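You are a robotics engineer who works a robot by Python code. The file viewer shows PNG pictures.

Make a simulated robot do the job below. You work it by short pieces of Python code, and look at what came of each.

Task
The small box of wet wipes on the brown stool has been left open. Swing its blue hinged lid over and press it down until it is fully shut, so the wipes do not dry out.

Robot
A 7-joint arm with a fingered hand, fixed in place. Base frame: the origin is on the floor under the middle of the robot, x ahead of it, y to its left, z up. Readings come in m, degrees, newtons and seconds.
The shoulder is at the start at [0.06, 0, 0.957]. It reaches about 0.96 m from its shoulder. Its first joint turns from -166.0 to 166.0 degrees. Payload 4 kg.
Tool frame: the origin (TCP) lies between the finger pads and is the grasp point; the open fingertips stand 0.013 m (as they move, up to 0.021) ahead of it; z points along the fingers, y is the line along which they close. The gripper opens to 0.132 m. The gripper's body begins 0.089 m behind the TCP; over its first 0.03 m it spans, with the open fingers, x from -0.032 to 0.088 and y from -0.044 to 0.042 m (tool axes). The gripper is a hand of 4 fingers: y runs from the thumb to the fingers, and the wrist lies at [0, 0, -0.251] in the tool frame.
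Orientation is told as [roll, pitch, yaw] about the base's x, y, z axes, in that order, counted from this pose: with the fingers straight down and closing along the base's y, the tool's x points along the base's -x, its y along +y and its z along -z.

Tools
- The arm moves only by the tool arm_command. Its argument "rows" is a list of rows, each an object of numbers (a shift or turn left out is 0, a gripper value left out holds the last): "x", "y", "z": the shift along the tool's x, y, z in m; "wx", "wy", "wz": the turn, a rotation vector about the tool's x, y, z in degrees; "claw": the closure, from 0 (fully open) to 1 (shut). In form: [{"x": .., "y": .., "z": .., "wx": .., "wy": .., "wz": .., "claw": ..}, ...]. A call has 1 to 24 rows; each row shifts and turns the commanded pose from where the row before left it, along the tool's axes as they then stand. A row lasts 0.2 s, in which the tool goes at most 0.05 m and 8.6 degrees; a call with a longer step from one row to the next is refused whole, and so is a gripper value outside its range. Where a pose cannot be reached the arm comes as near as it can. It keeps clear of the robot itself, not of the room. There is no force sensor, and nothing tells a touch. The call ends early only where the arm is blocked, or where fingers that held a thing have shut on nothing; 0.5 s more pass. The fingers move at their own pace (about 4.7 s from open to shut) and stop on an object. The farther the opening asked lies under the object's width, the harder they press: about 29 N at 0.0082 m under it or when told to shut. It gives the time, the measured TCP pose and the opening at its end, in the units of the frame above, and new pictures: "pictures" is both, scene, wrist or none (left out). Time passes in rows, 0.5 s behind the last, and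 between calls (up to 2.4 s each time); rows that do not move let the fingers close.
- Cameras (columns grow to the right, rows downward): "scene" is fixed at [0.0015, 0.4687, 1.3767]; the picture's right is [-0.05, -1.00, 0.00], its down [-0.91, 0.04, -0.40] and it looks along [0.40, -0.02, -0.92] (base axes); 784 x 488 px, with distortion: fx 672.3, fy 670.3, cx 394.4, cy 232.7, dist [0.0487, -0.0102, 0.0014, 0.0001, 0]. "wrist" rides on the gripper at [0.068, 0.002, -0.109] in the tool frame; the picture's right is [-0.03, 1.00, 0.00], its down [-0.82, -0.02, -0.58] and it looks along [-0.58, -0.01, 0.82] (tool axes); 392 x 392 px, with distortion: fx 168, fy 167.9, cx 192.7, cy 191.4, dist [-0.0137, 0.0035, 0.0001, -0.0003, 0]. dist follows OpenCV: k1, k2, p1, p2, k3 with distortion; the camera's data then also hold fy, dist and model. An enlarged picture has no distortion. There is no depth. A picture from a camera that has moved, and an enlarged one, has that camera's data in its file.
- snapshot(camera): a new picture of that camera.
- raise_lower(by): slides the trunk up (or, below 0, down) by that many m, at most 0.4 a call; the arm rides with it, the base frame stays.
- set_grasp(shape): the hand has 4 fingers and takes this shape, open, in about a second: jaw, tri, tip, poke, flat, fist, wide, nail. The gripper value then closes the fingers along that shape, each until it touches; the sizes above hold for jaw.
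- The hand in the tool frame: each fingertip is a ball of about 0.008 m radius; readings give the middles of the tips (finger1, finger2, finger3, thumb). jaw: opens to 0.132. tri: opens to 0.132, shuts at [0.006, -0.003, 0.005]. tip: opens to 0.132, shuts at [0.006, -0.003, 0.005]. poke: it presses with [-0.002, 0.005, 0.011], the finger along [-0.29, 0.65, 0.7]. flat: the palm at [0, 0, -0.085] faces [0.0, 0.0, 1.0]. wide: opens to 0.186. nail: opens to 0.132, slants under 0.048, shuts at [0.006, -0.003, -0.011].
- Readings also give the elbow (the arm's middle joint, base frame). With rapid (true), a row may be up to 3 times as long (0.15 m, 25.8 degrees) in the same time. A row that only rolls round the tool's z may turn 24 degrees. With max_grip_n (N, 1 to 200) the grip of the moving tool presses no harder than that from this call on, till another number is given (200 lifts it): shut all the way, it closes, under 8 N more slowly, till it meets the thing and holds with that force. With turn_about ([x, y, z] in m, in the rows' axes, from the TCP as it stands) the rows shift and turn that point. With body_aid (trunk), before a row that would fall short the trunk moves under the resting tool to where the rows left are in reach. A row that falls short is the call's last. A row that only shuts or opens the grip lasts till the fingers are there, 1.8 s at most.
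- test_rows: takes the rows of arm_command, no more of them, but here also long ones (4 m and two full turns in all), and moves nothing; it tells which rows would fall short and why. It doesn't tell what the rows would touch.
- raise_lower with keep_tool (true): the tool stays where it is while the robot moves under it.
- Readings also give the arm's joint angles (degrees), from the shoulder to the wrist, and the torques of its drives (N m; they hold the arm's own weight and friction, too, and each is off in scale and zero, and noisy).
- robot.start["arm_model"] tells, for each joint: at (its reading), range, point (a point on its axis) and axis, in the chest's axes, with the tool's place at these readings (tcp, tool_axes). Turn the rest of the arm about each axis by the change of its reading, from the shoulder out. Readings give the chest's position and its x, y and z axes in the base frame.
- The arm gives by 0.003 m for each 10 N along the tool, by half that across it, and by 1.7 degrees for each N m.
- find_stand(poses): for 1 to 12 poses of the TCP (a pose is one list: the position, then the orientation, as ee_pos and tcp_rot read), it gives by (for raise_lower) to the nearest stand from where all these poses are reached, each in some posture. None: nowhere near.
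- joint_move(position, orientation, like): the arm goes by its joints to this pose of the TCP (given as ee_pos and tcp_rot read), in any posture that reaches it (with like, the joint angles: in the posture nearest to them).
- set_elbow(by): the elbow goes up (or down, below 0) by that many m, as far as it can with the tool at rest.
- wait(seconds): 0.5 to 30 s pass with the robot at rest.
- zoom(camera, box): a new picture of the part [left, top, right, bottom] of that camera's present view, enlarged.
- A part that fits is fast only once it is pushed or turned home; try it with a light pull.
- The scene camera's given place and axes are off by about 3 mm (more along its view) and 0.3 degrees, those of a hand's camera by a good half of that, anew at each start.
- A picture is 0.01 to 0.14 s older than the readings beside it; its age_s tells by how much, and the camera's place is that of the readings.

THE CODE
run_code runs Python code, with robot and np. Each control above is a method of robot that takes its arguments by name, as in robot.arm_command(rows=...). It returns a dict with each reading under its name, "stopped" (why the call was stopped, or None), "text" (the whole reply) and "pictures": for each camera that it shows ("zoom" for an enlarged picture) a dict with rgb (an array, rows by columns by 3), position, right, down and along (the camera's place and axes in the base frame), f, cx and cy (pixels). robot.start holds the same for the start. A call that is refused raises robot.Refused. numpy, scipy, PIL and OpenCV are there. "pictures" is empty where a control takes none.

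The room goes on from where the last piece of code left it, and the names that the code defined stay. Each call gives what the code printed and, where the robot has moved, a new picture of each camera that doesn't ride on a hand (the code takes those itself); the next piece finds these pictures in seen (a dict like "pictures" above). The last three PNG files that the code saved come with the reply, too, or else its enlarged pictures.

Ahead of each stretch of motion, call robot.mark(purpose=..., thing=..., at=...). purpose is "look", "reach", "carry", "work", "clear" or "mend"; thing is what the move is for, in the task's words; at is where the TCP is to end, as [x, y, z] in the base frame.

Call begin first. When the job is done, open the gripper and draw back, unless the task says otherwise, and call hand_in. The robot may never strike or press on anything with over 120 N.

Request:
begin()

```text
The code runs in /workdir/runs/start0.
time_s: 0.0
ee_pos: [0.2201, 0.3061, 0.8551]
tcp_rot: [0.0, 0.0, 0.0]
opening: 0.1321
shape: jaw
fingertips: [[0.018, 0.074, 0.0045], [-0.018, 0.0738, 0.0052], [-0.0184, -0.0748, 0.0053], [0.0183, -0.0738, 0.0049]]
joint angles: [-55.0, 8.1, 8.0, 127.7, -1.6, 44.2, -26.0]
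joint torques: [-0.14, -10.13, 0.42, -4.86, 0.04, 0.09, -0.04]
elbow: [0.1062, 0.0744, 1.3186]
trunk travel left (down, up): [-0.402, 0.188]
chest position: [0.0007, -0.0001, 0.9558]
chest axes: [[1.0, 0.0, -0.0001], [0.0, 1.0, -0.0001], [0.0001, 0.0001, 1.0]]
at 0 s; pictures: scene
```

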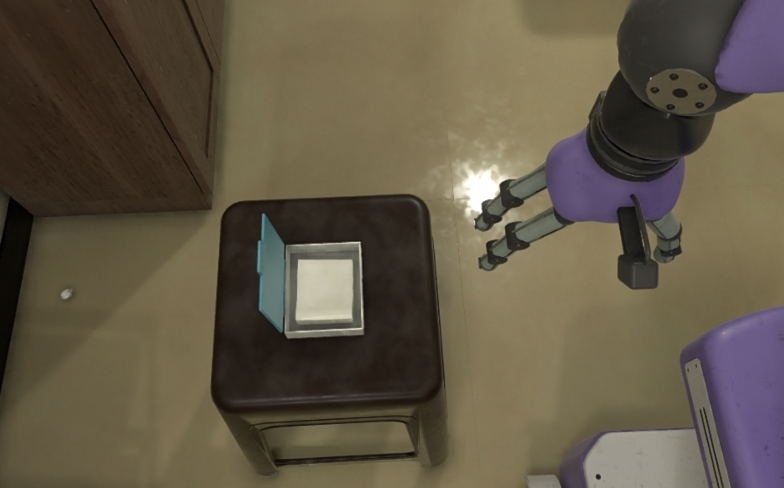

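```python
from PIL import Image
import json
print({k:v for k,v in robot.start.items() if k not in('pictures','text')})
z=robot.zoom(camera="scene",box=[235,195,395,355])
pz=z['pictures']['zoom']
print({k:v for k,v in pz.items() if k!='rgb'},pz['rgb'].shape)
Image.fromarray(pz['rgb']).save('z0.png')
w=robot.snapshot(camera="wrist")
pw=w['pictures']['wrist']
print({k:v for k,v in pw.items() if k!='rgb'})
Image.fromarray(pw['rgb']).resize((784,784),Image.LANCZOS).save('w0.png')
```

```text
{'stopped': None, 'time_s': 0.0, 'ee_pos': [0.2201, 0.3061, 0.8551], 'tcp_rot': [0.0, 0.0, 0.0], 'opening': 0.1321, 'shape': 'jaw', 'fingertips': [[0.018, 0.074, 0.0045], [-0.018, 0.0738, 0.0052], [-0.0184, -0.0748, 0.0053], [0.0183, -0.0738, 0.0049]], 'joint angles': [-55.0, 8.1, 8.0, 127.7, -1.6, 44.2, -26.0], 'joint torques': [-0.14, -10.13, 0.42, -4.86, 0.04, 0.09, -0.04], 'elbow': [0.1062, 0.0744, 1.3186], 'trunk travel left (down, up)': [-0.402, 0.188], 'chest position': [0.0007, -0.0001, 0.9558], 'chest axes': [[1.0, 0.0, -0.0001], [0.0, 1.0, -0.0001], [0.0001, 0.0001, 1.0]], 'arm_model': {'at': [-54.96, 8.12, 8.02, 127.75, -1.61, 44.22, -25.95], 'range': [[-164.0, 164.0], [-84.0, 118.0], [-147.0, 147.0], [2.0, 147.0], [-164.0, 164.0], [-115.0, 115.0], [-172.0, 172.0]], 'point': [[0.0599, -0.0001, -0.1654], [0.0599, -0.0001, 0.0002], [0.0689, 0.0127, 0.11], [0.1067, 0.0758, 0.3609], [0.1516, 0.1658, 0.3113], [0.2202, 0.3067, 0.1503], [0.2202, 0.3067, 0.0803]], 'axis': [[0.0001, 0.0001, -1.0], [-0.8187, 0.5742, 0.0], [0.081, 0.1156, 0.99], [-0.8901, 0.4554, 0.0197], [0.3051, 0.6273, -0.7165], [-0.8992, 0.4375, 0.0001], [0.0, 0.0002, -1.0]], 'slides': [False, False, False, False, False, False, False], 'tcp': [0.2202, 0.3068, -0.1011], 'tool_axes': [[-1.0, -0.0001, 0.0], [-0.0001, 1.0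, 0.0002], [0.0, 0.0002, -1.0]]}}
{'position': array([0.0015, 0.4687, 1.3767]), 'right': array([-0.0473, -0.9989,  0.    ]), 'down': array([-0.9146,  0.0433, -0.402 ]), 'along': array([ 0.4016, -0.019 , -0.9156]), 'f': 2049.3, 'cx': 633.3, 'cy': 115.3, 'age_s': 0.083} (488, 784, 3)
{'position': array([0.1507, 0.3089, 0.9651]), 'right': array([ 2.520e-02,  9.997e-01, -6.000e-04]), 'down': array([ 0.8162, -0.0202,  0.5774]), 'along': array([ 0.5773, -0.015 , -0.8164]), 'f': 168.0, 'cx': 192.7, 'cy': 191.4, 'fy': 167.9, 'dist': array([-0.0137,  0.0035,  0.0001, -0.0003,  0.    ]), 'model': 'radial', 'age_s': 0.084}
at 0 s; pictures: z0.png, w0.png
```

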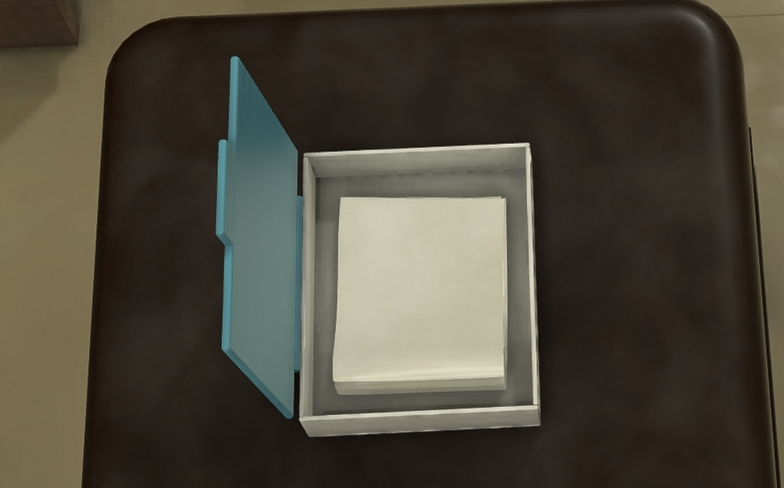

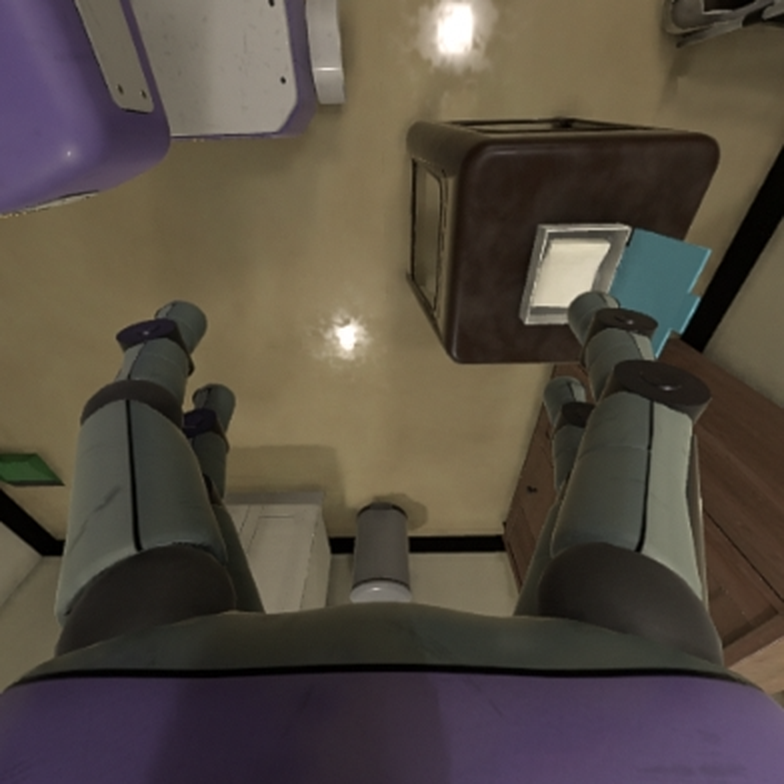

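```python
z=robot.zoom(camera="scene",box=[245,205,375,345])
pz=z['pictures']['zoom']
print({k:v for k,v in pz.items() if k!='rgb'},pz['rgb'].shape)
Image.fromarray(pz['rgb']).resize((1568,976),Image.LANCZOS).save('z0.png')
z=robot.zoom(camera="wrist",box=[252,92,362,202])
pzw=z['pictures']['zoom']
print({k:v for k,v in pzw.items() if k!='rgb'},pzw['rgb'].shape)
Image.fromarray(pzw['rgb']).resize((1176,1176),Image.LANCZOS).save('zw0.png')
```

```text
{'position': array([0.0015, 0.4687, 1.3767]), 'right': array([-0.0473, -0.9989,  0.    ]), 'down': array([-0.9146,  0.0433, -0.402 ]), 'along': array([ 0.4016, -0.019 , -0.9156]), 'f': 2341.7, 'cx': 685.3, 'cy': 96.7, 'age_s': 0.083} (488, 784, 3)
{'position': array([0.1507, 0.3089, 0.9651]), 'right': array([ 2.520e-02,  9.997e-01, -6.000e-04]), 'down': array([ 0.8162, -0.0202,  0.5774]), 'along': array([ 0.5773, -0.015 , -0.8164]), 'f': 587.3, 'cx': -207.8, 'cy': 353.3, 'age_s': 0.084} (392, 392, 3)
at 0 s; pictures: z0.png, zw0.png
```

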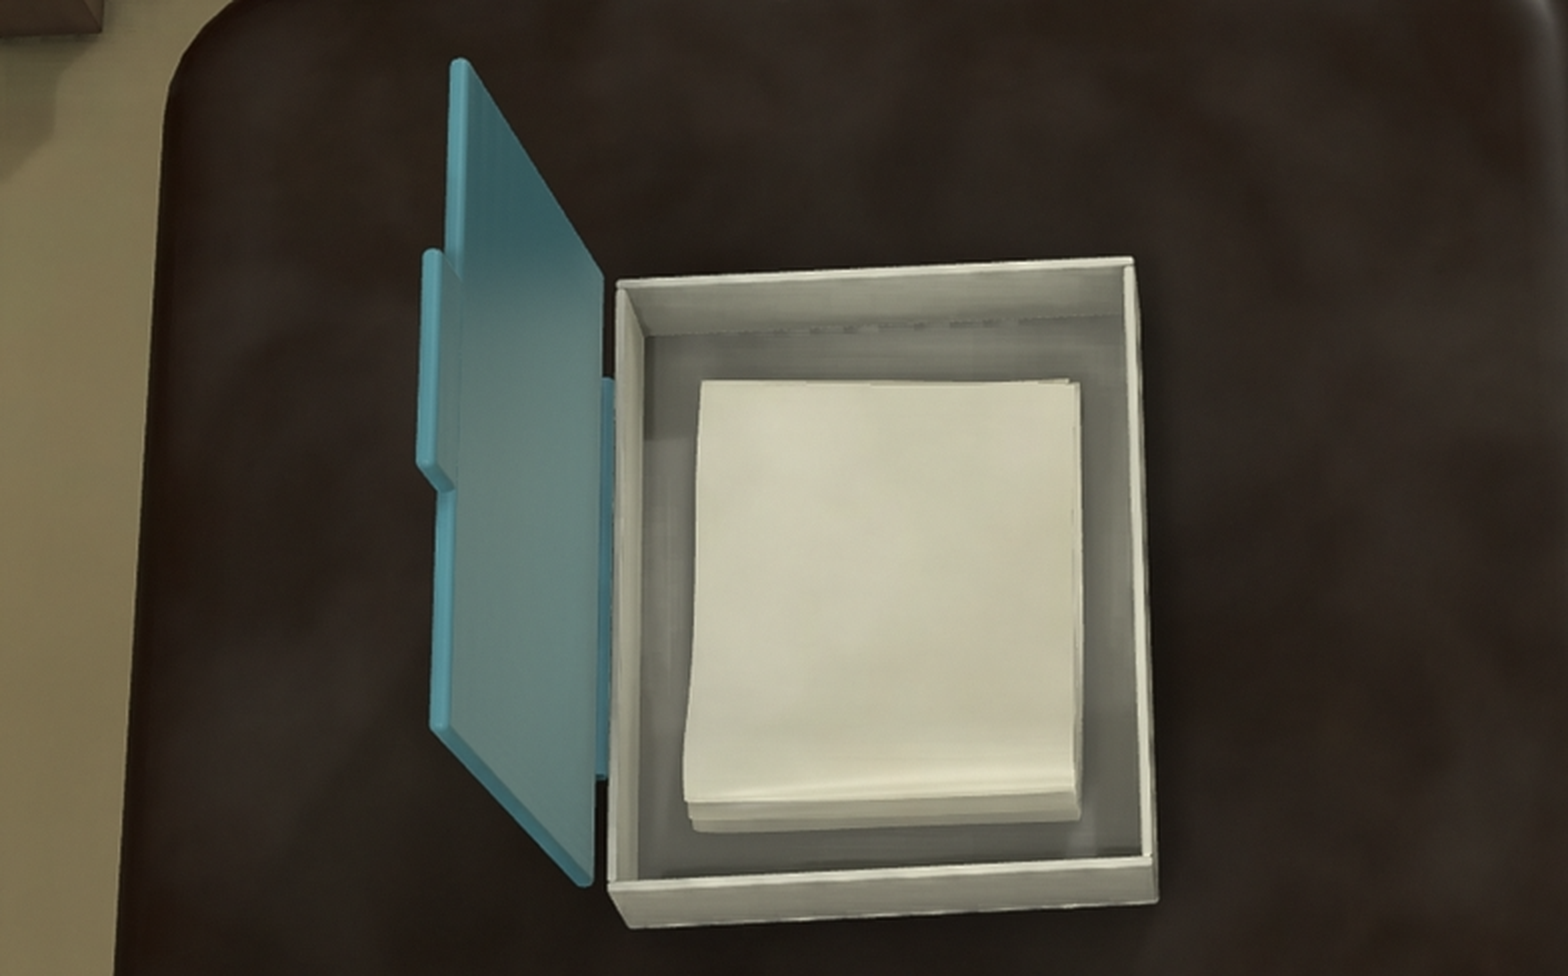

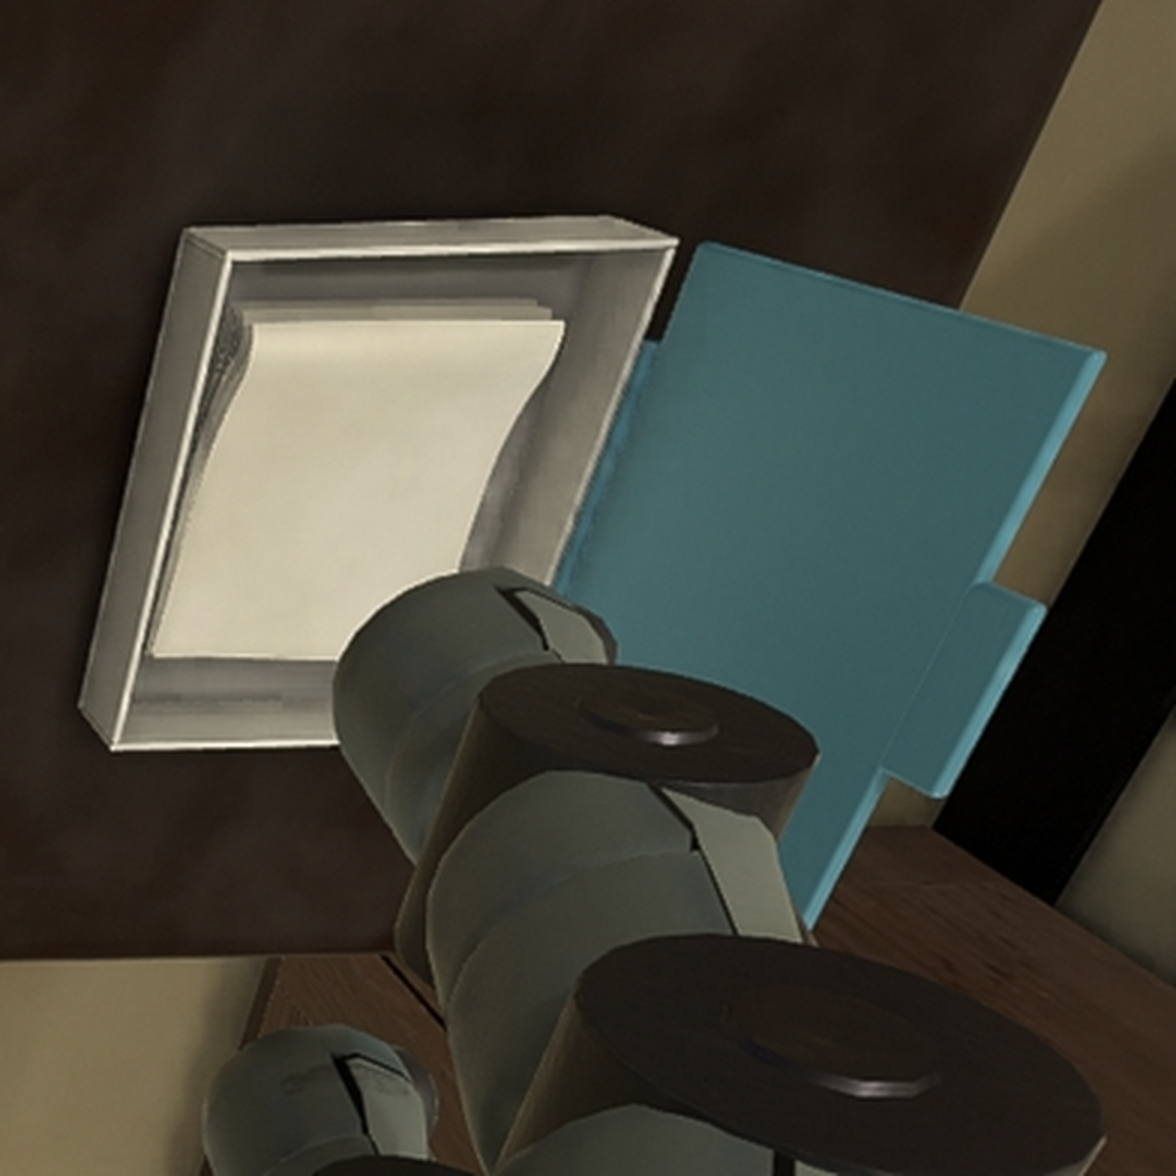

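```python
def ray(p,u,v,s=1):
    u=(u+0.5)/s-0.5; v=(v+0.5)/s-0.5
    d=np.array(p['along'])+np.array(p['right'])*(u-p['cx'])/p['f']+np.array(p['down'])*(v-p['cy'])/p['f']
    return np.array(p['position']),d/np.linalg.norm(d)
def tri(*rs):
    A=np.zeros((3,3));b=np.zeros(3)
    for o,d in rs:
        M=np.eye(3)-np.outer(d,d);A+=M;b+=M@o
    x=np.linalg.solve(A,b)
    return x,[round(float(np.linalg.norm(np.cross(x-o,d))),4) for o,d in rs]
pts={'rim near right':((1153,857),(226,251)),
'rim near left':((608,884),(678,239)),
'rim far right':((1133,257),(111,750)),
'bot near right':((1158,902),(186,229)),
'bot near left':((630,928),(612,216)),
'lid near top':((438,727),(1100,353)),
'lid near bot':((585,884),(705,243)),
'tab near':((426,463),(1040,605)),
'tab far':((432,251),(938,795)),
}
P={}
for k,(a,b) in pts.items():
    P[k],e=tri(ray(pz,*a,2),ray(pzw,*b,3)); print(k,P[k].round(4),e)
def onz(r,z):
    o,d=r; return o+d*(z-o[2])/d[2]
print(onz(ray(pz,617,281,2),P['rim near left'][2]), onz(ray(pz,459,60,2),P['lid near top'][2]))
```

```text
rim near right [0.2368 0.4975 0.5372] [0.0014, 0.0014]
rim near left [0.2367 0.5977 0.5373] [0.0012, 0.0012]
rim far right [0.3589 0.4983 0.5352] [0.0004, 0.0004]
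bot near right [0.2361 0.4978 0.5116] [0.0006, 0.0006]
bot near left [0.2358 0.5975 0.5113] [0.0007, 0.0007]
lid near top [0.2364 0.6105 0.6393] [0.0005, 0.0005]
lid near bot [0.2364 0.6015 0.5408] [0.0007, 0.0007]
tab near [0.2777 0.6116 0.652 ] [0.0006, 0.0006]
tab far [0.3163 0.612  0.6515] [0.0003, 0.0003]
[0.35816475 0.59841724 0.53727328] [0.35788558 0.6108589  0.63930933]
at 0 s; pictures: none, as the robot has not moved
```

```python
XC=0.2972; HY,HZ=0.600,0.538
CL=0.545; TY=0.038
def rows_from(p0,pts,claws=None):
    rows=[];p=np.array(p0,float)
    for i,q in enumerate(pts):
        d=np.array(q)-p;p=np.array(q,float)
        r={'x':float(-d[0]),'y':float(d[1]),'z':float(-d[2])}
        if claws is not None: r['claw']=float(claws[i])
        rows.append(r)
    return rows
def bez(ps,t):
    ps=[np.array(p,float) for p in ps]
    while len(ps)>1: ps=[a*(1-t)+b*t for a,b in zip(ps[:-1],ps[1:])]
    return ps[0]
def resample(dense,n):
    dense=np.array(dense);s=np.r_[0,np.cumsum(np.linalg.norm(np.diff(dense,axis=0),axis=1))]
    t=np.arange(1,n+1)/n; ss=(3*t**2-2*t**3)*s[-1]
    return np.stack([np.interp(ss,s,dense[:,k]) for k in range(3)],1)
def arc(th,r,off=0.011):
    t=np.radians(th)
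    return np.array([XC,HY-r*np.cos(t)+off*np.sin(t)-TY,HZ+r*np.sin(t)+off*np.cos(t)+0.005])
p0=np.array(robot.start['ee_pos'])
pA=np.array([XC,0.597,0.685])
appr=resample([bez([p0,[0.26,0.45,0.80],[XC,0.59,0.76],pA],t) for t in np.linspace(0,1,100)],15)
rowsA=rows_from(p0,appr,np.minimum(CL,np.arange(1,16)*CL/13))
print(appr.round(3))
print(robot.test_rows(rows=rowsA+rows_from(pA,[[XC,0.597,0.636]]+[arc(t,0.09) for t in (95,75,50,25,0,-4)]))['text'])
```

```text
[[0.221 0.31  0.854]
 [0.224 0.322 0.849]
 [0.229 0.34  0.842]
 [0.236 0.363 0.834]
 [0.243 0.39  0.824]
 [0.251 0.42  0.812]
 [0.26  0.452 0.8  ]
 [0.269 0.484 0.786]
 [0.277 0.515 0.771]
 [0.284 0.543 0.755]
 [0.29  0.566 0.738]
 [0.294 0.584 0.719]
 [0.297 0.593 0.702]
 [0.297 0.596 0.69 ]
 [0.297 0.597 0.685]]
every row is in reach
fingertips at the last pose, as now bent (base frame): [[0.279, 0.546, 0.543], [0.315, 0.546, 0.543], [0.315, 0.398, 0.543], [0.279, 0.398, 0.543]]
at 0 s; pictures: scene
```

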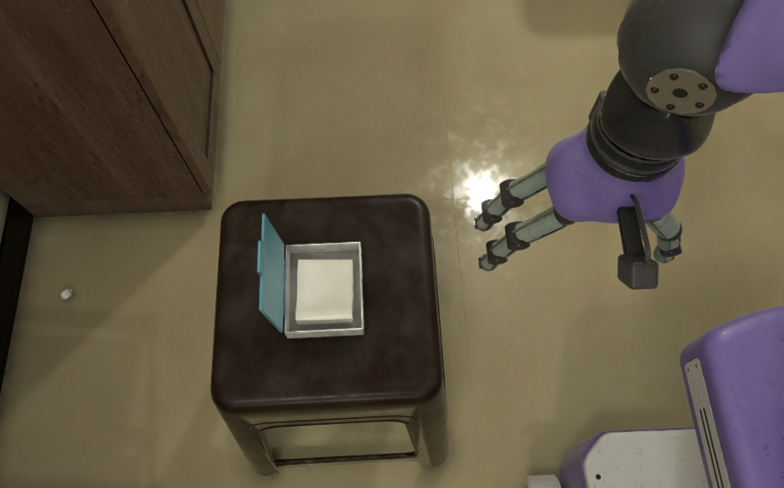

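```python
robot.mark(purpose="reach",thing="blue hinged lid of the wet wipes box",at=pA.tolist())
r=robot.arm_command(rows=rowsA,pictures="wrist")
print(r['text'])
pw1=r['pictures']['wrist']
Image.fromarray(pw1['rgb']).resize((1176,1176),Image.LANCZOS).save('w1.png')
```

```text
time_s: 3.5
ee_pos: [0.2984, 0.5985, 0.6848]
tcp_rot: [0.0, 0.0, 0.0]
opening: 0.0586
shape: jaw
fingertips: [[0.0176, 0.0376, 0.005], [-0.0173, 0.0366, 0.0052], [-0.0181, -0.0365, 0.0048], [0.0184, -0.0372, 0.0048]]
joint angles: [-64.7, 63.7, 7.7, 60.2, -8.3, 56.7, -17.3]
joint torques: [0.05, -24.97, 1.16, -5.4, 0.04, -0.01, -0.01]
elbow: [0.2047, 0.3183, 1.0889]
joints allow a turn about the tool's z of: [220.0, -170.0]
trunk travel left (down, up): [-0.402, 0.188]
chest position: [0.0007, 0.0, 0.9558]
chest axes: [[1.0, 0.0, -0.0001], [0.0, 1.0, -0.0002], [0.0001, 0.0002, 1.0]]
at 4 s; pictures: scene, w1.png
```

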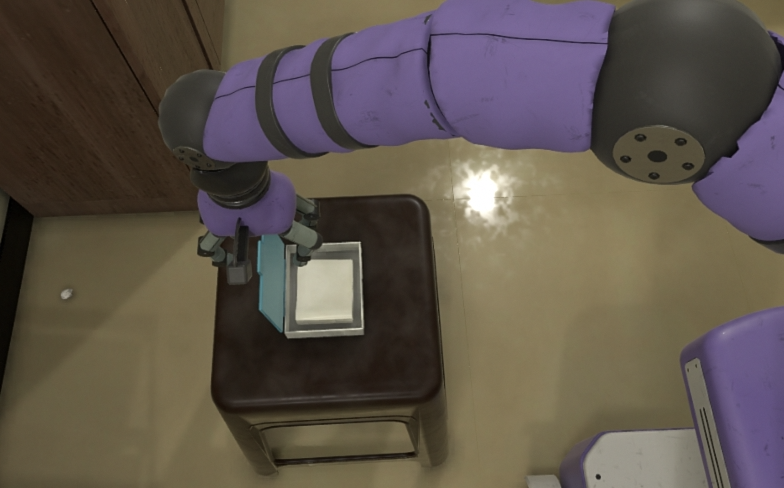

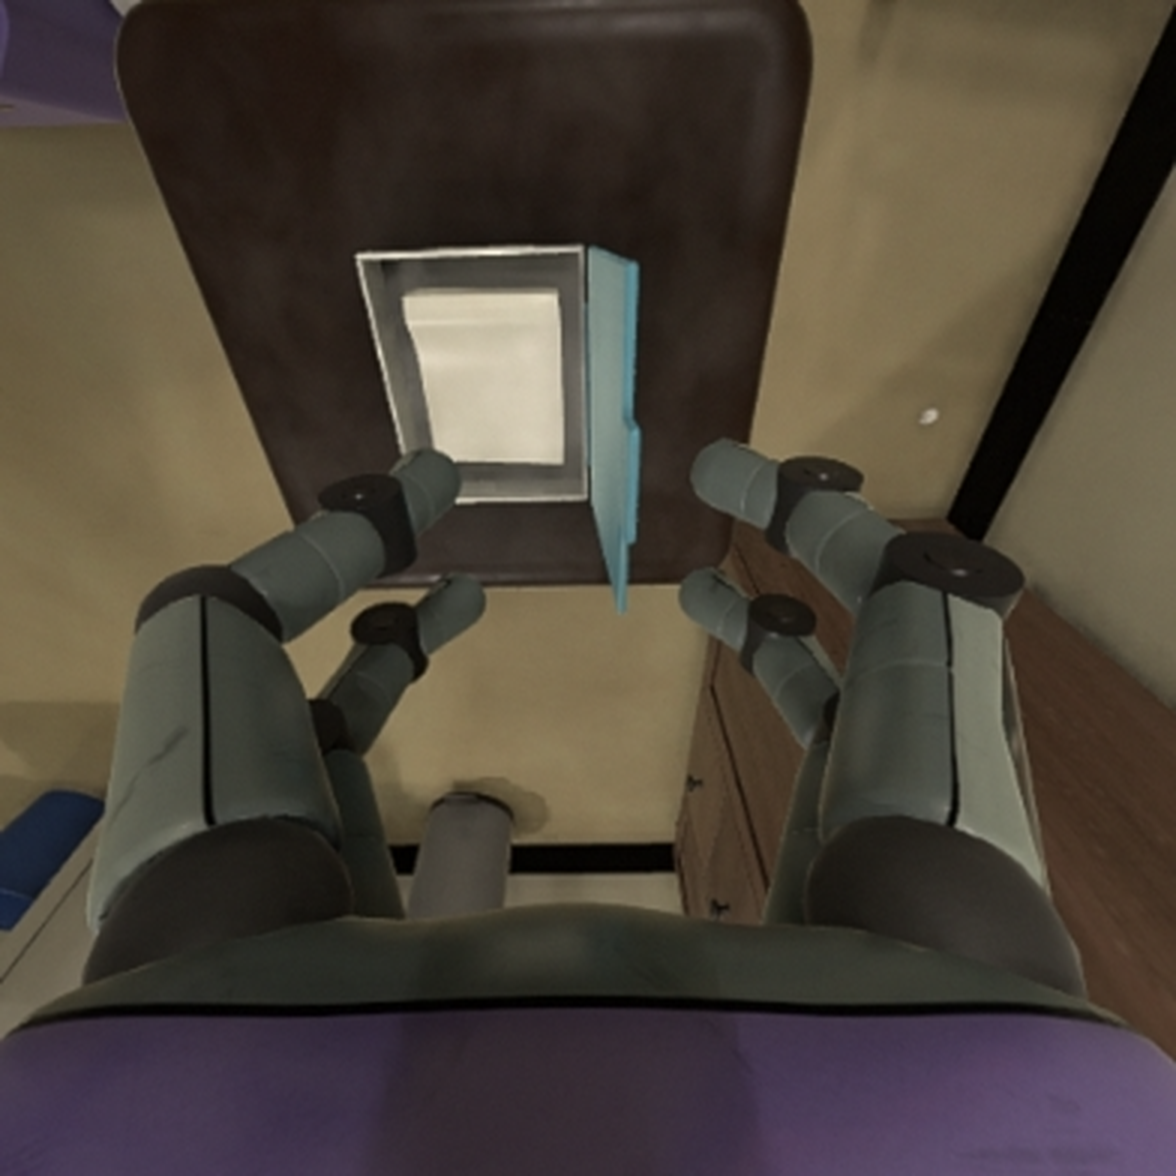

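```python
z=robot.zoom(camera="wrist",box=[100,70,240,210])
pzw1=z['pictures']['zoom']
def proj(p,X,s=1):
    d=np.array(X)-p['position'];zz=d@p['along']
    return ((p['cx']+p['f']*(d@p['right'])/zz+0.5)*s-0.5,(p['cy']+p['f']*(d@p['down'])/zz+0.5)*s-0.5)
from PIL import ImageDraw
im=Image.fromarray(pzw1['rgb']).resize((1176,1176),Image.LANCZOS);d=ImageDraw.Draw(im)
for k,X in P.items():
    u,v=proj(pzw1,X,3);d.ellipse([u-3,v-3,u+3,v+3],outline='red');print(k,round(u),round(v))
im.save('zw1.png')
```

```text
rim near right 123 125
rim near left 768 104
rim far right 305 824
bot near right 181 111
bot near left 768 92
lid near top 896 141
lid near bot 793 102
tab near 906 617
tab far 900 931
at 4 s; pictures: zw1.png
```

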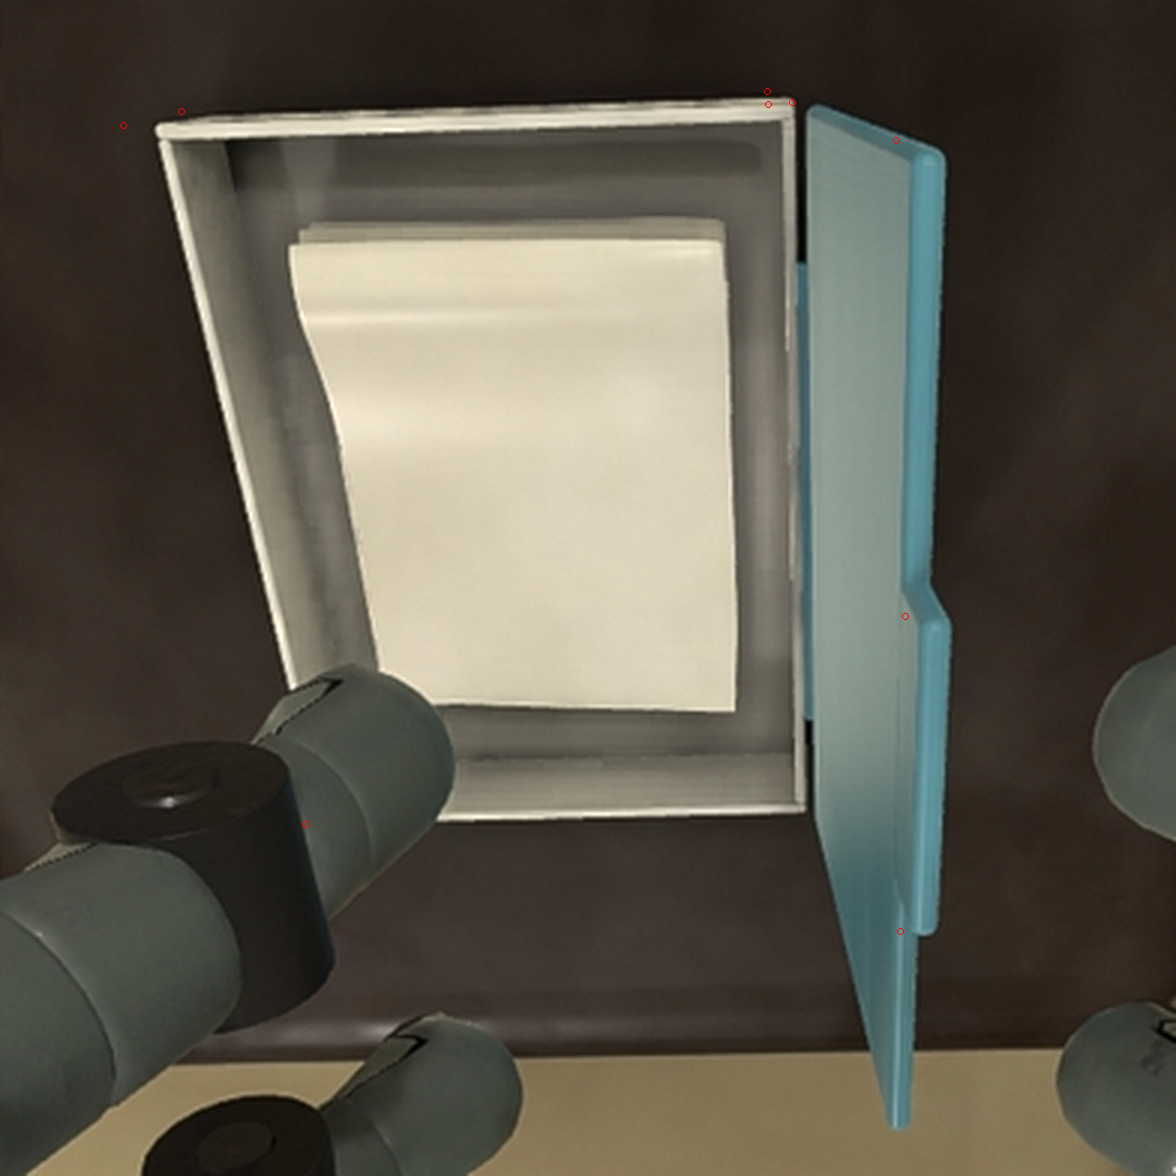

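```python
from scipy.optimize import least_squares
from scipy.spatial.transform import Rotation as R
obs={k:[(0,a),(1,b)] for k,(a,b) in pts.items()}
obs['rim far left']=[(0,(617,281))]; obs['lid far top']=[(0,(459,60))]
for k,v in {'rim near right':(157,126),'rim near left':(795,105),'rim far left':(806,811),'lid near top':(929,152),'lid near bot':(818,106),'tab near':(935,622),'tab far':(925,933),'lid far top':(899,1128)}.items(): obs[k].append((2,v))
cams=[(pz,2,0),(pzw,3,1),(pzw1,3,1)]
def adj(p,c):
    q=dict(p);Rm=R.from_rotvec(c[3:6]).as_matrix()
    q['position']=p['position']+c[:3]
    for k in('right','down','along'): q[k]=Rm@p[k]
    return q
keys=list(obs)
X0=np.array([tri(*[ray(cams[i][0],*uv,cams[i][1]) for i,uv in obs[k]])[0] for k in keys])
def res(x):
    c=x[:12].reshape(2,6);X=x[12:].reshape(-1,3);o=[]
    for k,Xk in zip(keys,X):
        for i,uv in obs[k]:
            p,s,ci=cams[i];o+=list((np.array(proj(adj(p,c[ci]),Xk,s))-uv)/2.5)
    o+=list(c[0,:3]/0.003)+list(c[0,3:]/0.005)+list(c[1,:3]/0.0017)+list(c[1,3:]/0.003)
    return o
s=least_squares(res,np.r_[np.zeros(12),X0.ravel()])
C=s.x[:12].reshape(2,6);print(s.cost,C.round(4))
P2=dict(zip(keys,s.x[12:].reshape(-1,3)))
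for k,x0 in zip(keys,X0): print(k,P2[k].round(4),x0.round(4))
```

```text
8.328619247452194 [[-0.0007 -0.0002  0.0041  0.0043  0.0018 -0.0027]
 [ 0.0002  0.0001 -0.0013  0.0019 -0.0026 -0.0002]]
rim near right [0.2385 0.5009 0.53  ] [0.238  0.4993 0.5312]
rim near left [0.2382 0.6023 0.5312] [0.2375 0.6003 0.533 ]
rim far right [0.361  0.5009 0.5306] [0.3589 0.4983 0.5352]
bot near right [0.2378 0.5012 0.5039] [0.2361 0.4978 0.5116]
bot near left [0.2377 0.6022 0.5043] [0.2358 0.5975 0.5113]
lid near top [0.2381 0.6143 0.6352] [0.2373 0.6126 0.6367]
lid near bot [0.2381 0.606  0.5346] [0.2373 0.604  0.5367]
tab near [0.2797 0.6152 0.6484] [0.2788 0.6135 0.6497]
tab far [0.3185 0.6155 0.6481] [0.3175 0.6138 0.6494]
rim far left [0.3604 0.6023 0.5318] [0.3674 0.6018 0.5166]
lid far top [0.3599 0.6142 0.6357] [0.3611 0.6131 0.6336]
at 4 s; pictures: none, as the robot has not moved
```

```python
XC=0.299;HY,HZ=0.6045,0.532;TY=0.037
cur=np.array([0.298,0.598,0.6848])
def rr(th): return 0.089+0.004*th/95
def go(pts,**kw):
    global cur
    r=robot.arm_command(rows=rows_from(cur,pts,kw.pop('claws',None)),**kw);cur=np.array(pts[-1]);print(r['text']);return r
pB=arc(97,rr(97))
dense=[bez([cur,[XC,0.599,0.645],[XC,0.600,0.628],pB],t) for t in np.linspace(0,1,50)]+[arc(t,rr(t)) for t in np.linspace(96,68,40)]
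path=resample(dense,12);print(path.round(4))
robot.mark(purpose="work",thing="blue hinged lid of the wet wipes box",at=path[-1].tolist())
r=go(path,pictures="wrist")
Image.fromarray(r['pictures']['wrist']['rgb']).resize((1176,1176),Image.LANCZOS).save('w2.png')
```

```text
[[0.2981 0.5981 0.6827]
 [0.2982 0.5982 0.6768]
 [0.2984 0.5984 0.668 ]
 [0.2986 0.5986 0.6568]
 [0.2988 0.5983 0.6442]
 [0.299  0.5955 0.6313]
 [0.299  0.5834 0.6292]
 [0.299  0.5709 0.6302]
 [0.299  0.5598 0.6296]
 [0.299  0.551  0.6283]
 [0.299  0.5453 0.6269]
 [0.299  0.5433 0.6263]]
time_s: 6.2
ee_pos: [0.2984, 0.5439, 0.6273]
tcp_rot: [0.0, 0.0, 0.0]
opening: 0.0598
shape: jaw
fingertips: [[0.0183, 0.0382, 0.0054], [-0.0183, 0.0387, 0.0049], [-0.0181, -0.0365, 0.0048], [0.0178, -0.0382, 0.0045]]
joint angles: [-63.0, 62.0, 5.7, 76.0, -7.4, 42.3, -18.8]
joint torques: [0.01, -23.47, 1.08, -4.89, 0.0, 0.12, -0.05]
elbow: [0.2133, 0.3084, 1.0984]
joints allow a turn about the tool's z of: [230.0, -180.0]
trunk travel left (down, up): [-0.402, 0.188]
chest position: [0.0007, 0.0, 0.9558]
chest axes: [[1.0, 0.0, -0.0001], [0.0, 1.0, -0.0001], [0.0001, 0.0001, 1.0]]
at 6 s; pictures: scene, w2.png
```

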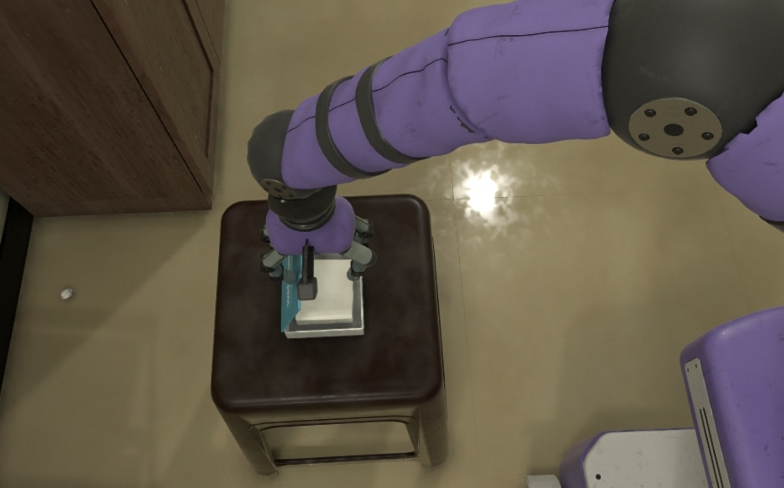

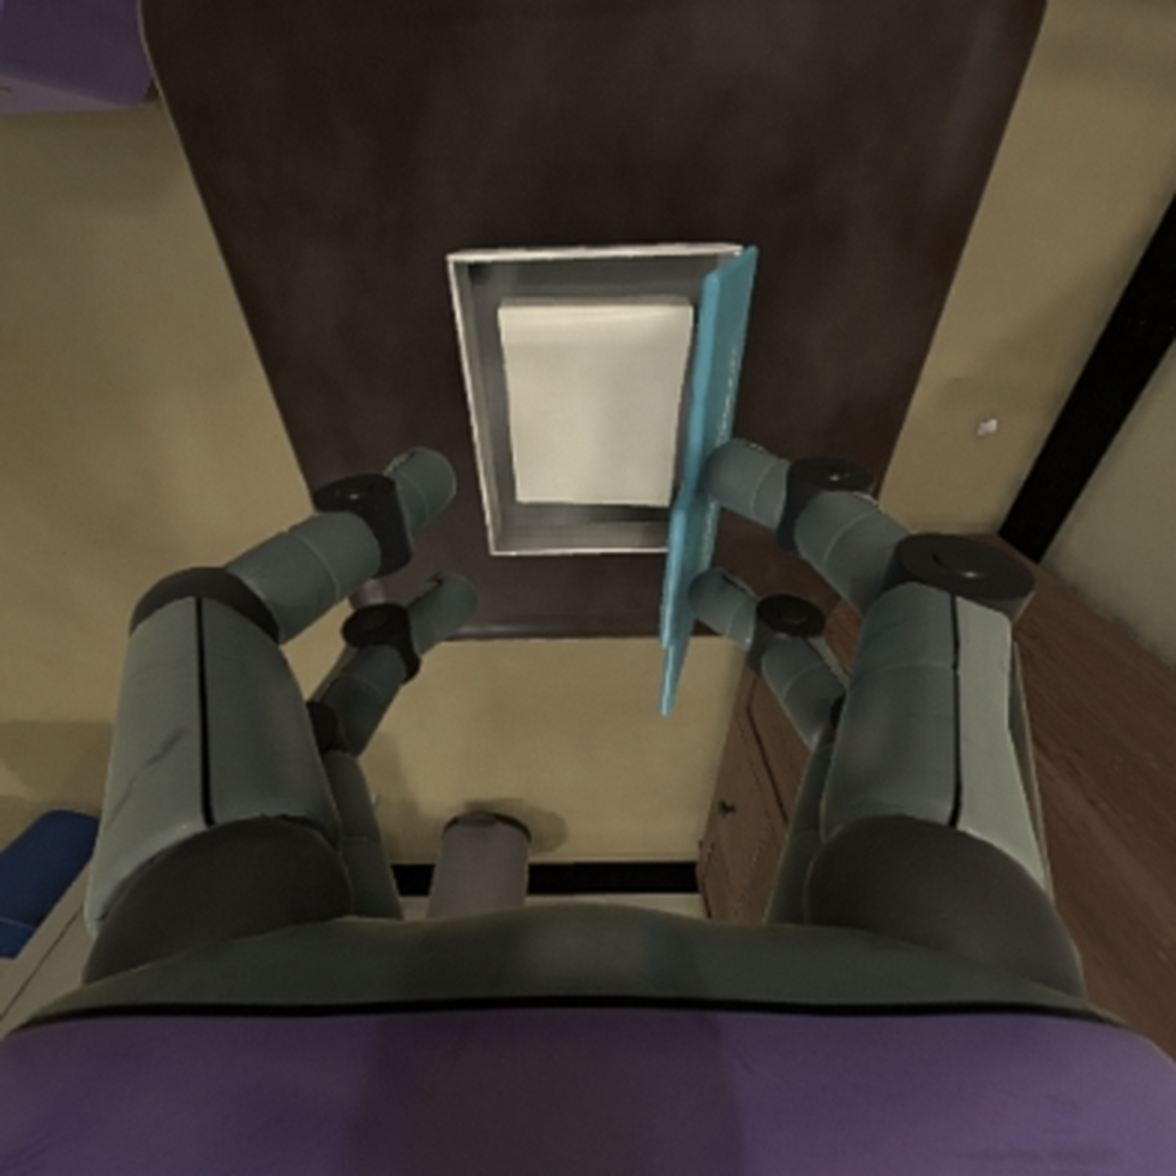

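```python
pzw2=robot.zoom(camera="wrist",box=[130,65,270,205])['pictures']['zoom']
Image.fromarray(pzw2['rgb']).resize((1176,1176),Image.LANCZOS).save('zw2.png')
path=resample([arc(t,rr(t)) for t in np.linspace(68,0,80)],12);print(path.round(4))
robot.mark(purpose="work",thing="blue hinged lid of the wet wipes box",at=path[-1].tolist())
r=go(path,pictures="wrist")
pzw3=robot.zoom(camera="wrist",box=[180,60,380,260])['pictures']['zoom']
Image.fromarray(pzw3['rgb']).resize((1176,1176),Image.LANCZOS).save('zw3.png')
pz3=robot.zoom(camera="scene",box=[245,205,375,345])['pictures']['zoom']
Image.fromarray(pz3['rgb']).resize((1568,976),Image.LANCZOS).save('z3.png')
```

```text
[[0.299  0.5413 0.6257]
 [0.299  0.5357 0.6237]
 [0.299  0.5277 0.62  ]
 [0.299  0.5181 0.6144]
 [0.299  0.5082 0.6066]
 [0.299  0.499  0.597 ]
 [0.299  0.4912 0.5862]
 [0.299  0.4854 0.575 ]
 [0.299  0.4817 0.5645]
 [0.299  0.4796 0.5559]
 [0.299  0.4787 0.5501]
 [0.299  0.4785 0.548 ]]
time_s: 9.0
ee_pos: [0.299, 0.4788, 0.5484]
tcp_rot: [0.0, 0.0, 0.0]
opening: 0.0598
shape: jaw
fingertips: [[0.0183, 0.0382, 0.0054], [-0.0183, 0.0387, 0.0049], [-0.0181, -0.0365, 0.0048], [0.0178, -0.0382, 0.0045]]
joint angles: [-60.4, 65.3, 4.6, 87.8, -9.1, 27.3, -19.6]
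joint torques: [-0.33, -22.02, 0.85, -3.72, 0.04, 0.03, -0.02]
elbow: [0.2326, 0.3099, 1.0767]
joints allow a turn about the tool's z of: [240.0, -190.0]
trunk travel left (down, up): [-0.402, 0.188]
chest position: [0.0008, -0.0001, 0.9558]
chest axes: [[1.0, 0.0, -0.0002], [0.0, 1.0, -0.0001], [0.0002, 0.0001, 1.0]]
at 9 s; pictures: scene, zw2.png, zw3.png, z3.png
```

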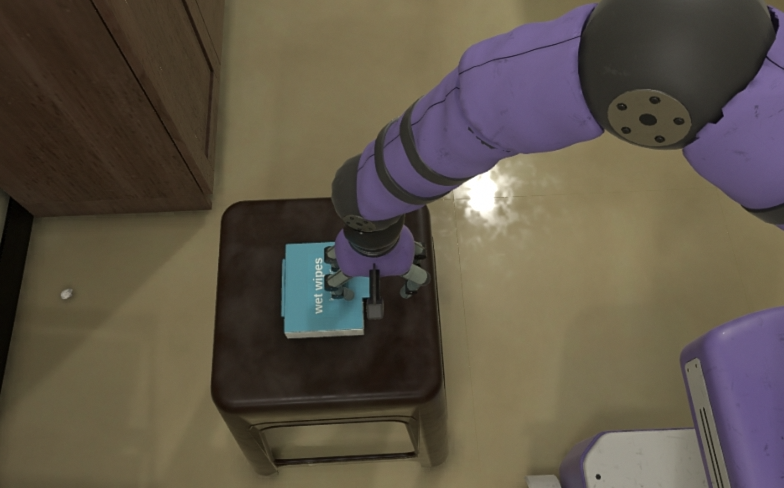

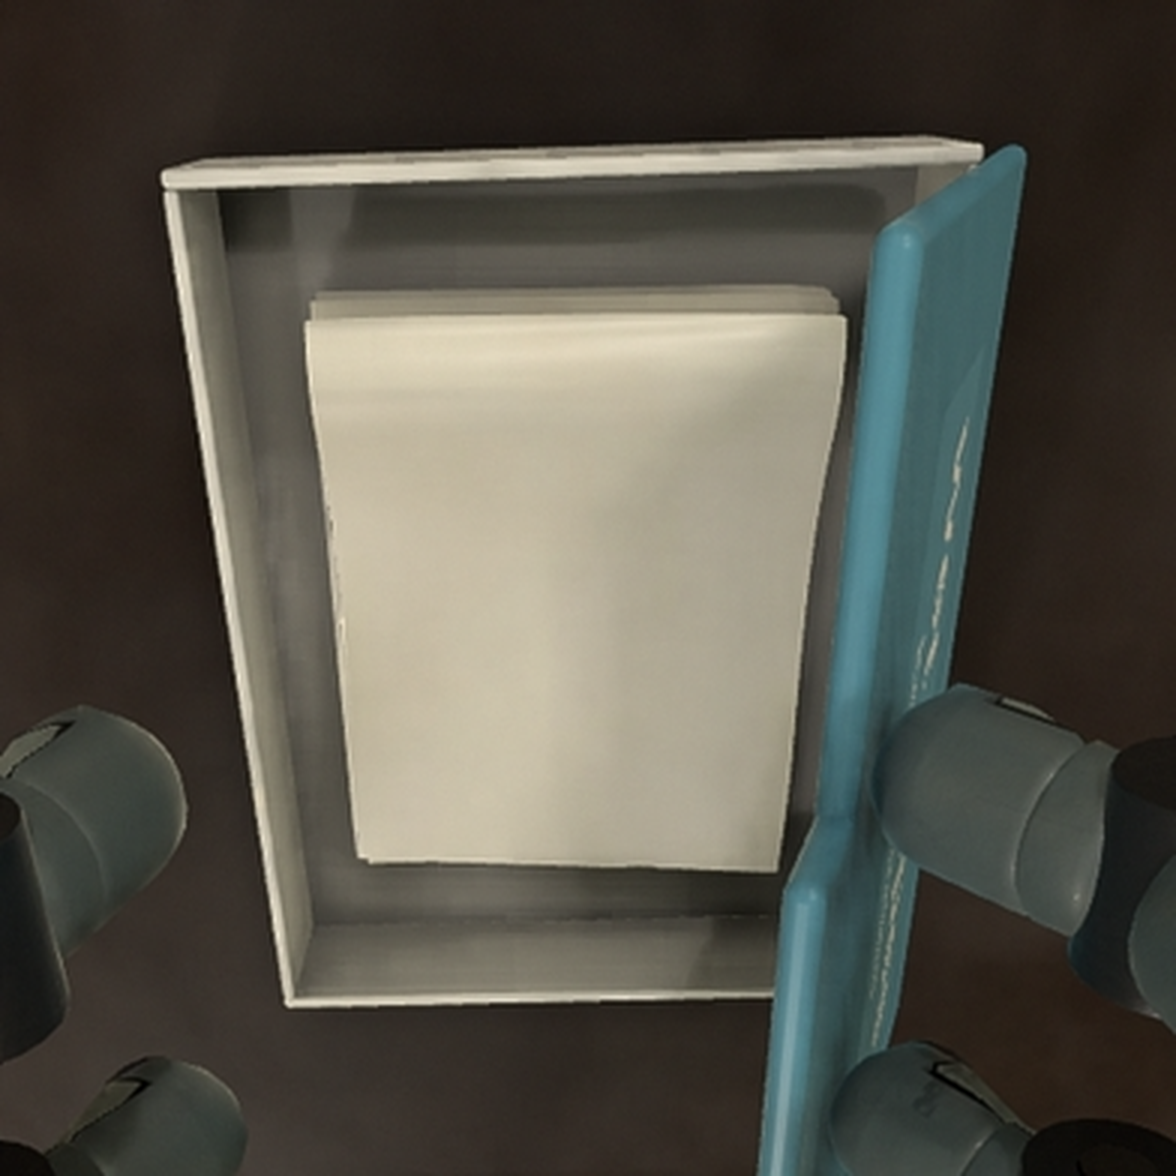

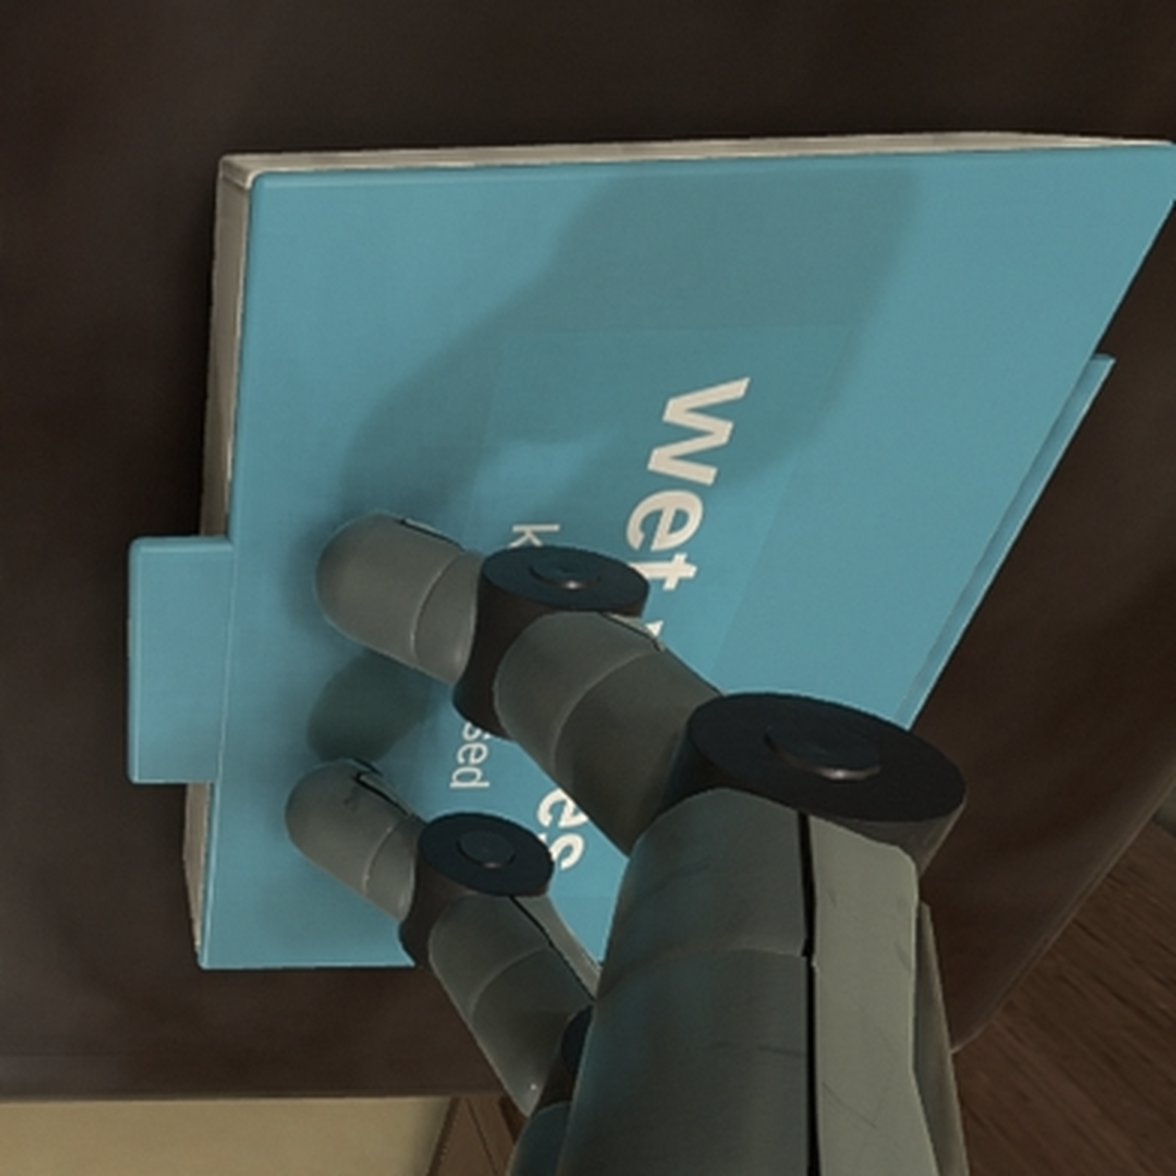

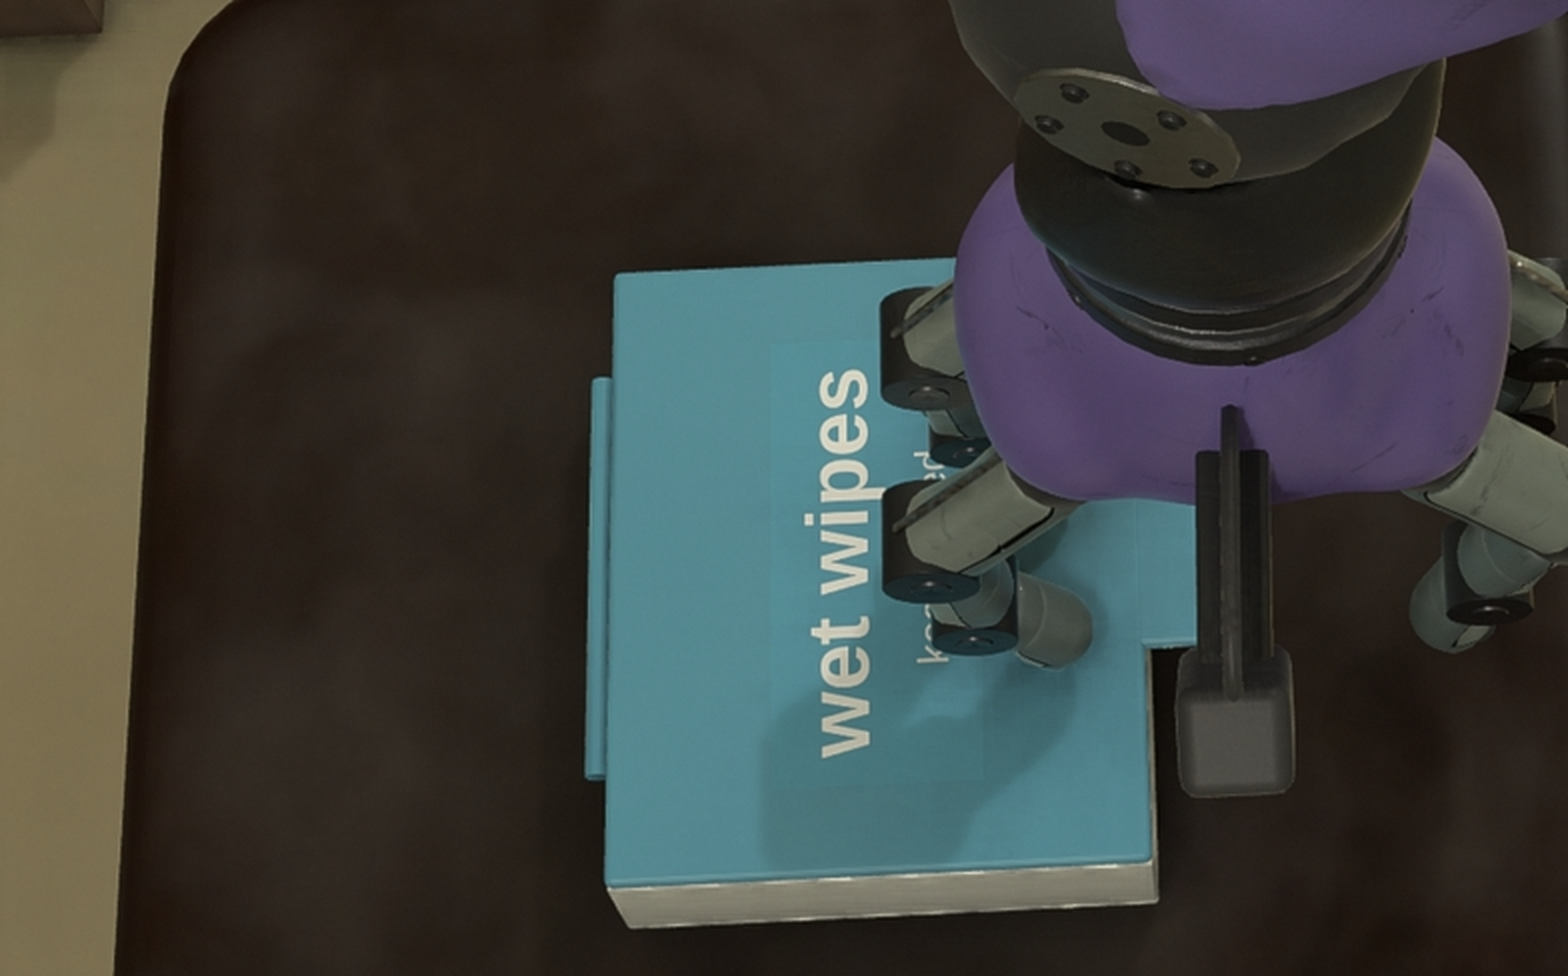

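```python
def closeup():
    a=robot.zoom(camera="wrist",box=[195,75,260,140])['pictures']['zoom']
    b=robot.zoom(camera="scene",box=[265,280,395,361])['pictures']['zoom']
    return a,b
a0,b0=closeup()
pC=cur.copy()
path=[pC-[0,0,d] for d in (0.0015,0.0035,0.005,0.006)]
robot.mark(purpose="work",thing="blue hinged lid of the wet wipes box",at=path[-1].tolist())
r=go(path)
a1,b1=closeup()
Image.fromarray(np.hstack([a0['rgb'],a1['rgb']])).resize((1568,784),Image.LANCZOS).save('c1.png')
Image.fromarray(np.vstack([b0['rgb'][150:400],b1['rgb'][150:400]])).resize((1568,1000),Image.LANCZOS).save('c2.png')
```

```text
time_s: 10.0
ee_pos: [0.3002, 0.4799, 0.5463]
tcp_rot: [0.5, -0.1, 0.0]
opening: 0.0592
shape: jaw
fingertips: [[0.0179, 0.0365, 0.0047], [-0.0176, 0.037, 0.0046], [-0.0181, -0.0365, 0.0048], [0.0178, -0.0382, 0.0045]]
joint angles: [-60.3, 65.7, 4.6, 87.8, -9.1, 26.4, -19.6]
joint torques: [-0.4, -18.6, 1.31, -1.92, 0.13, 0.06, -0.05]
elbow: [0.2338, 0.3085, 1.0763]
joints allow a turn about the tool's z of: [240.0, -190.0]
trunk travel left (down, up): [-0.402, 0.188]
chest position: [0.0006, -0.0004, 0.9559]
chest axes: [[1.0, 0.0, 0.0001], [0.0, 1.0, 0.0003], [-0.0001, -0.0003, 1.0]]
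at 10 s; pictures: scene, c1.png, c2.png
```

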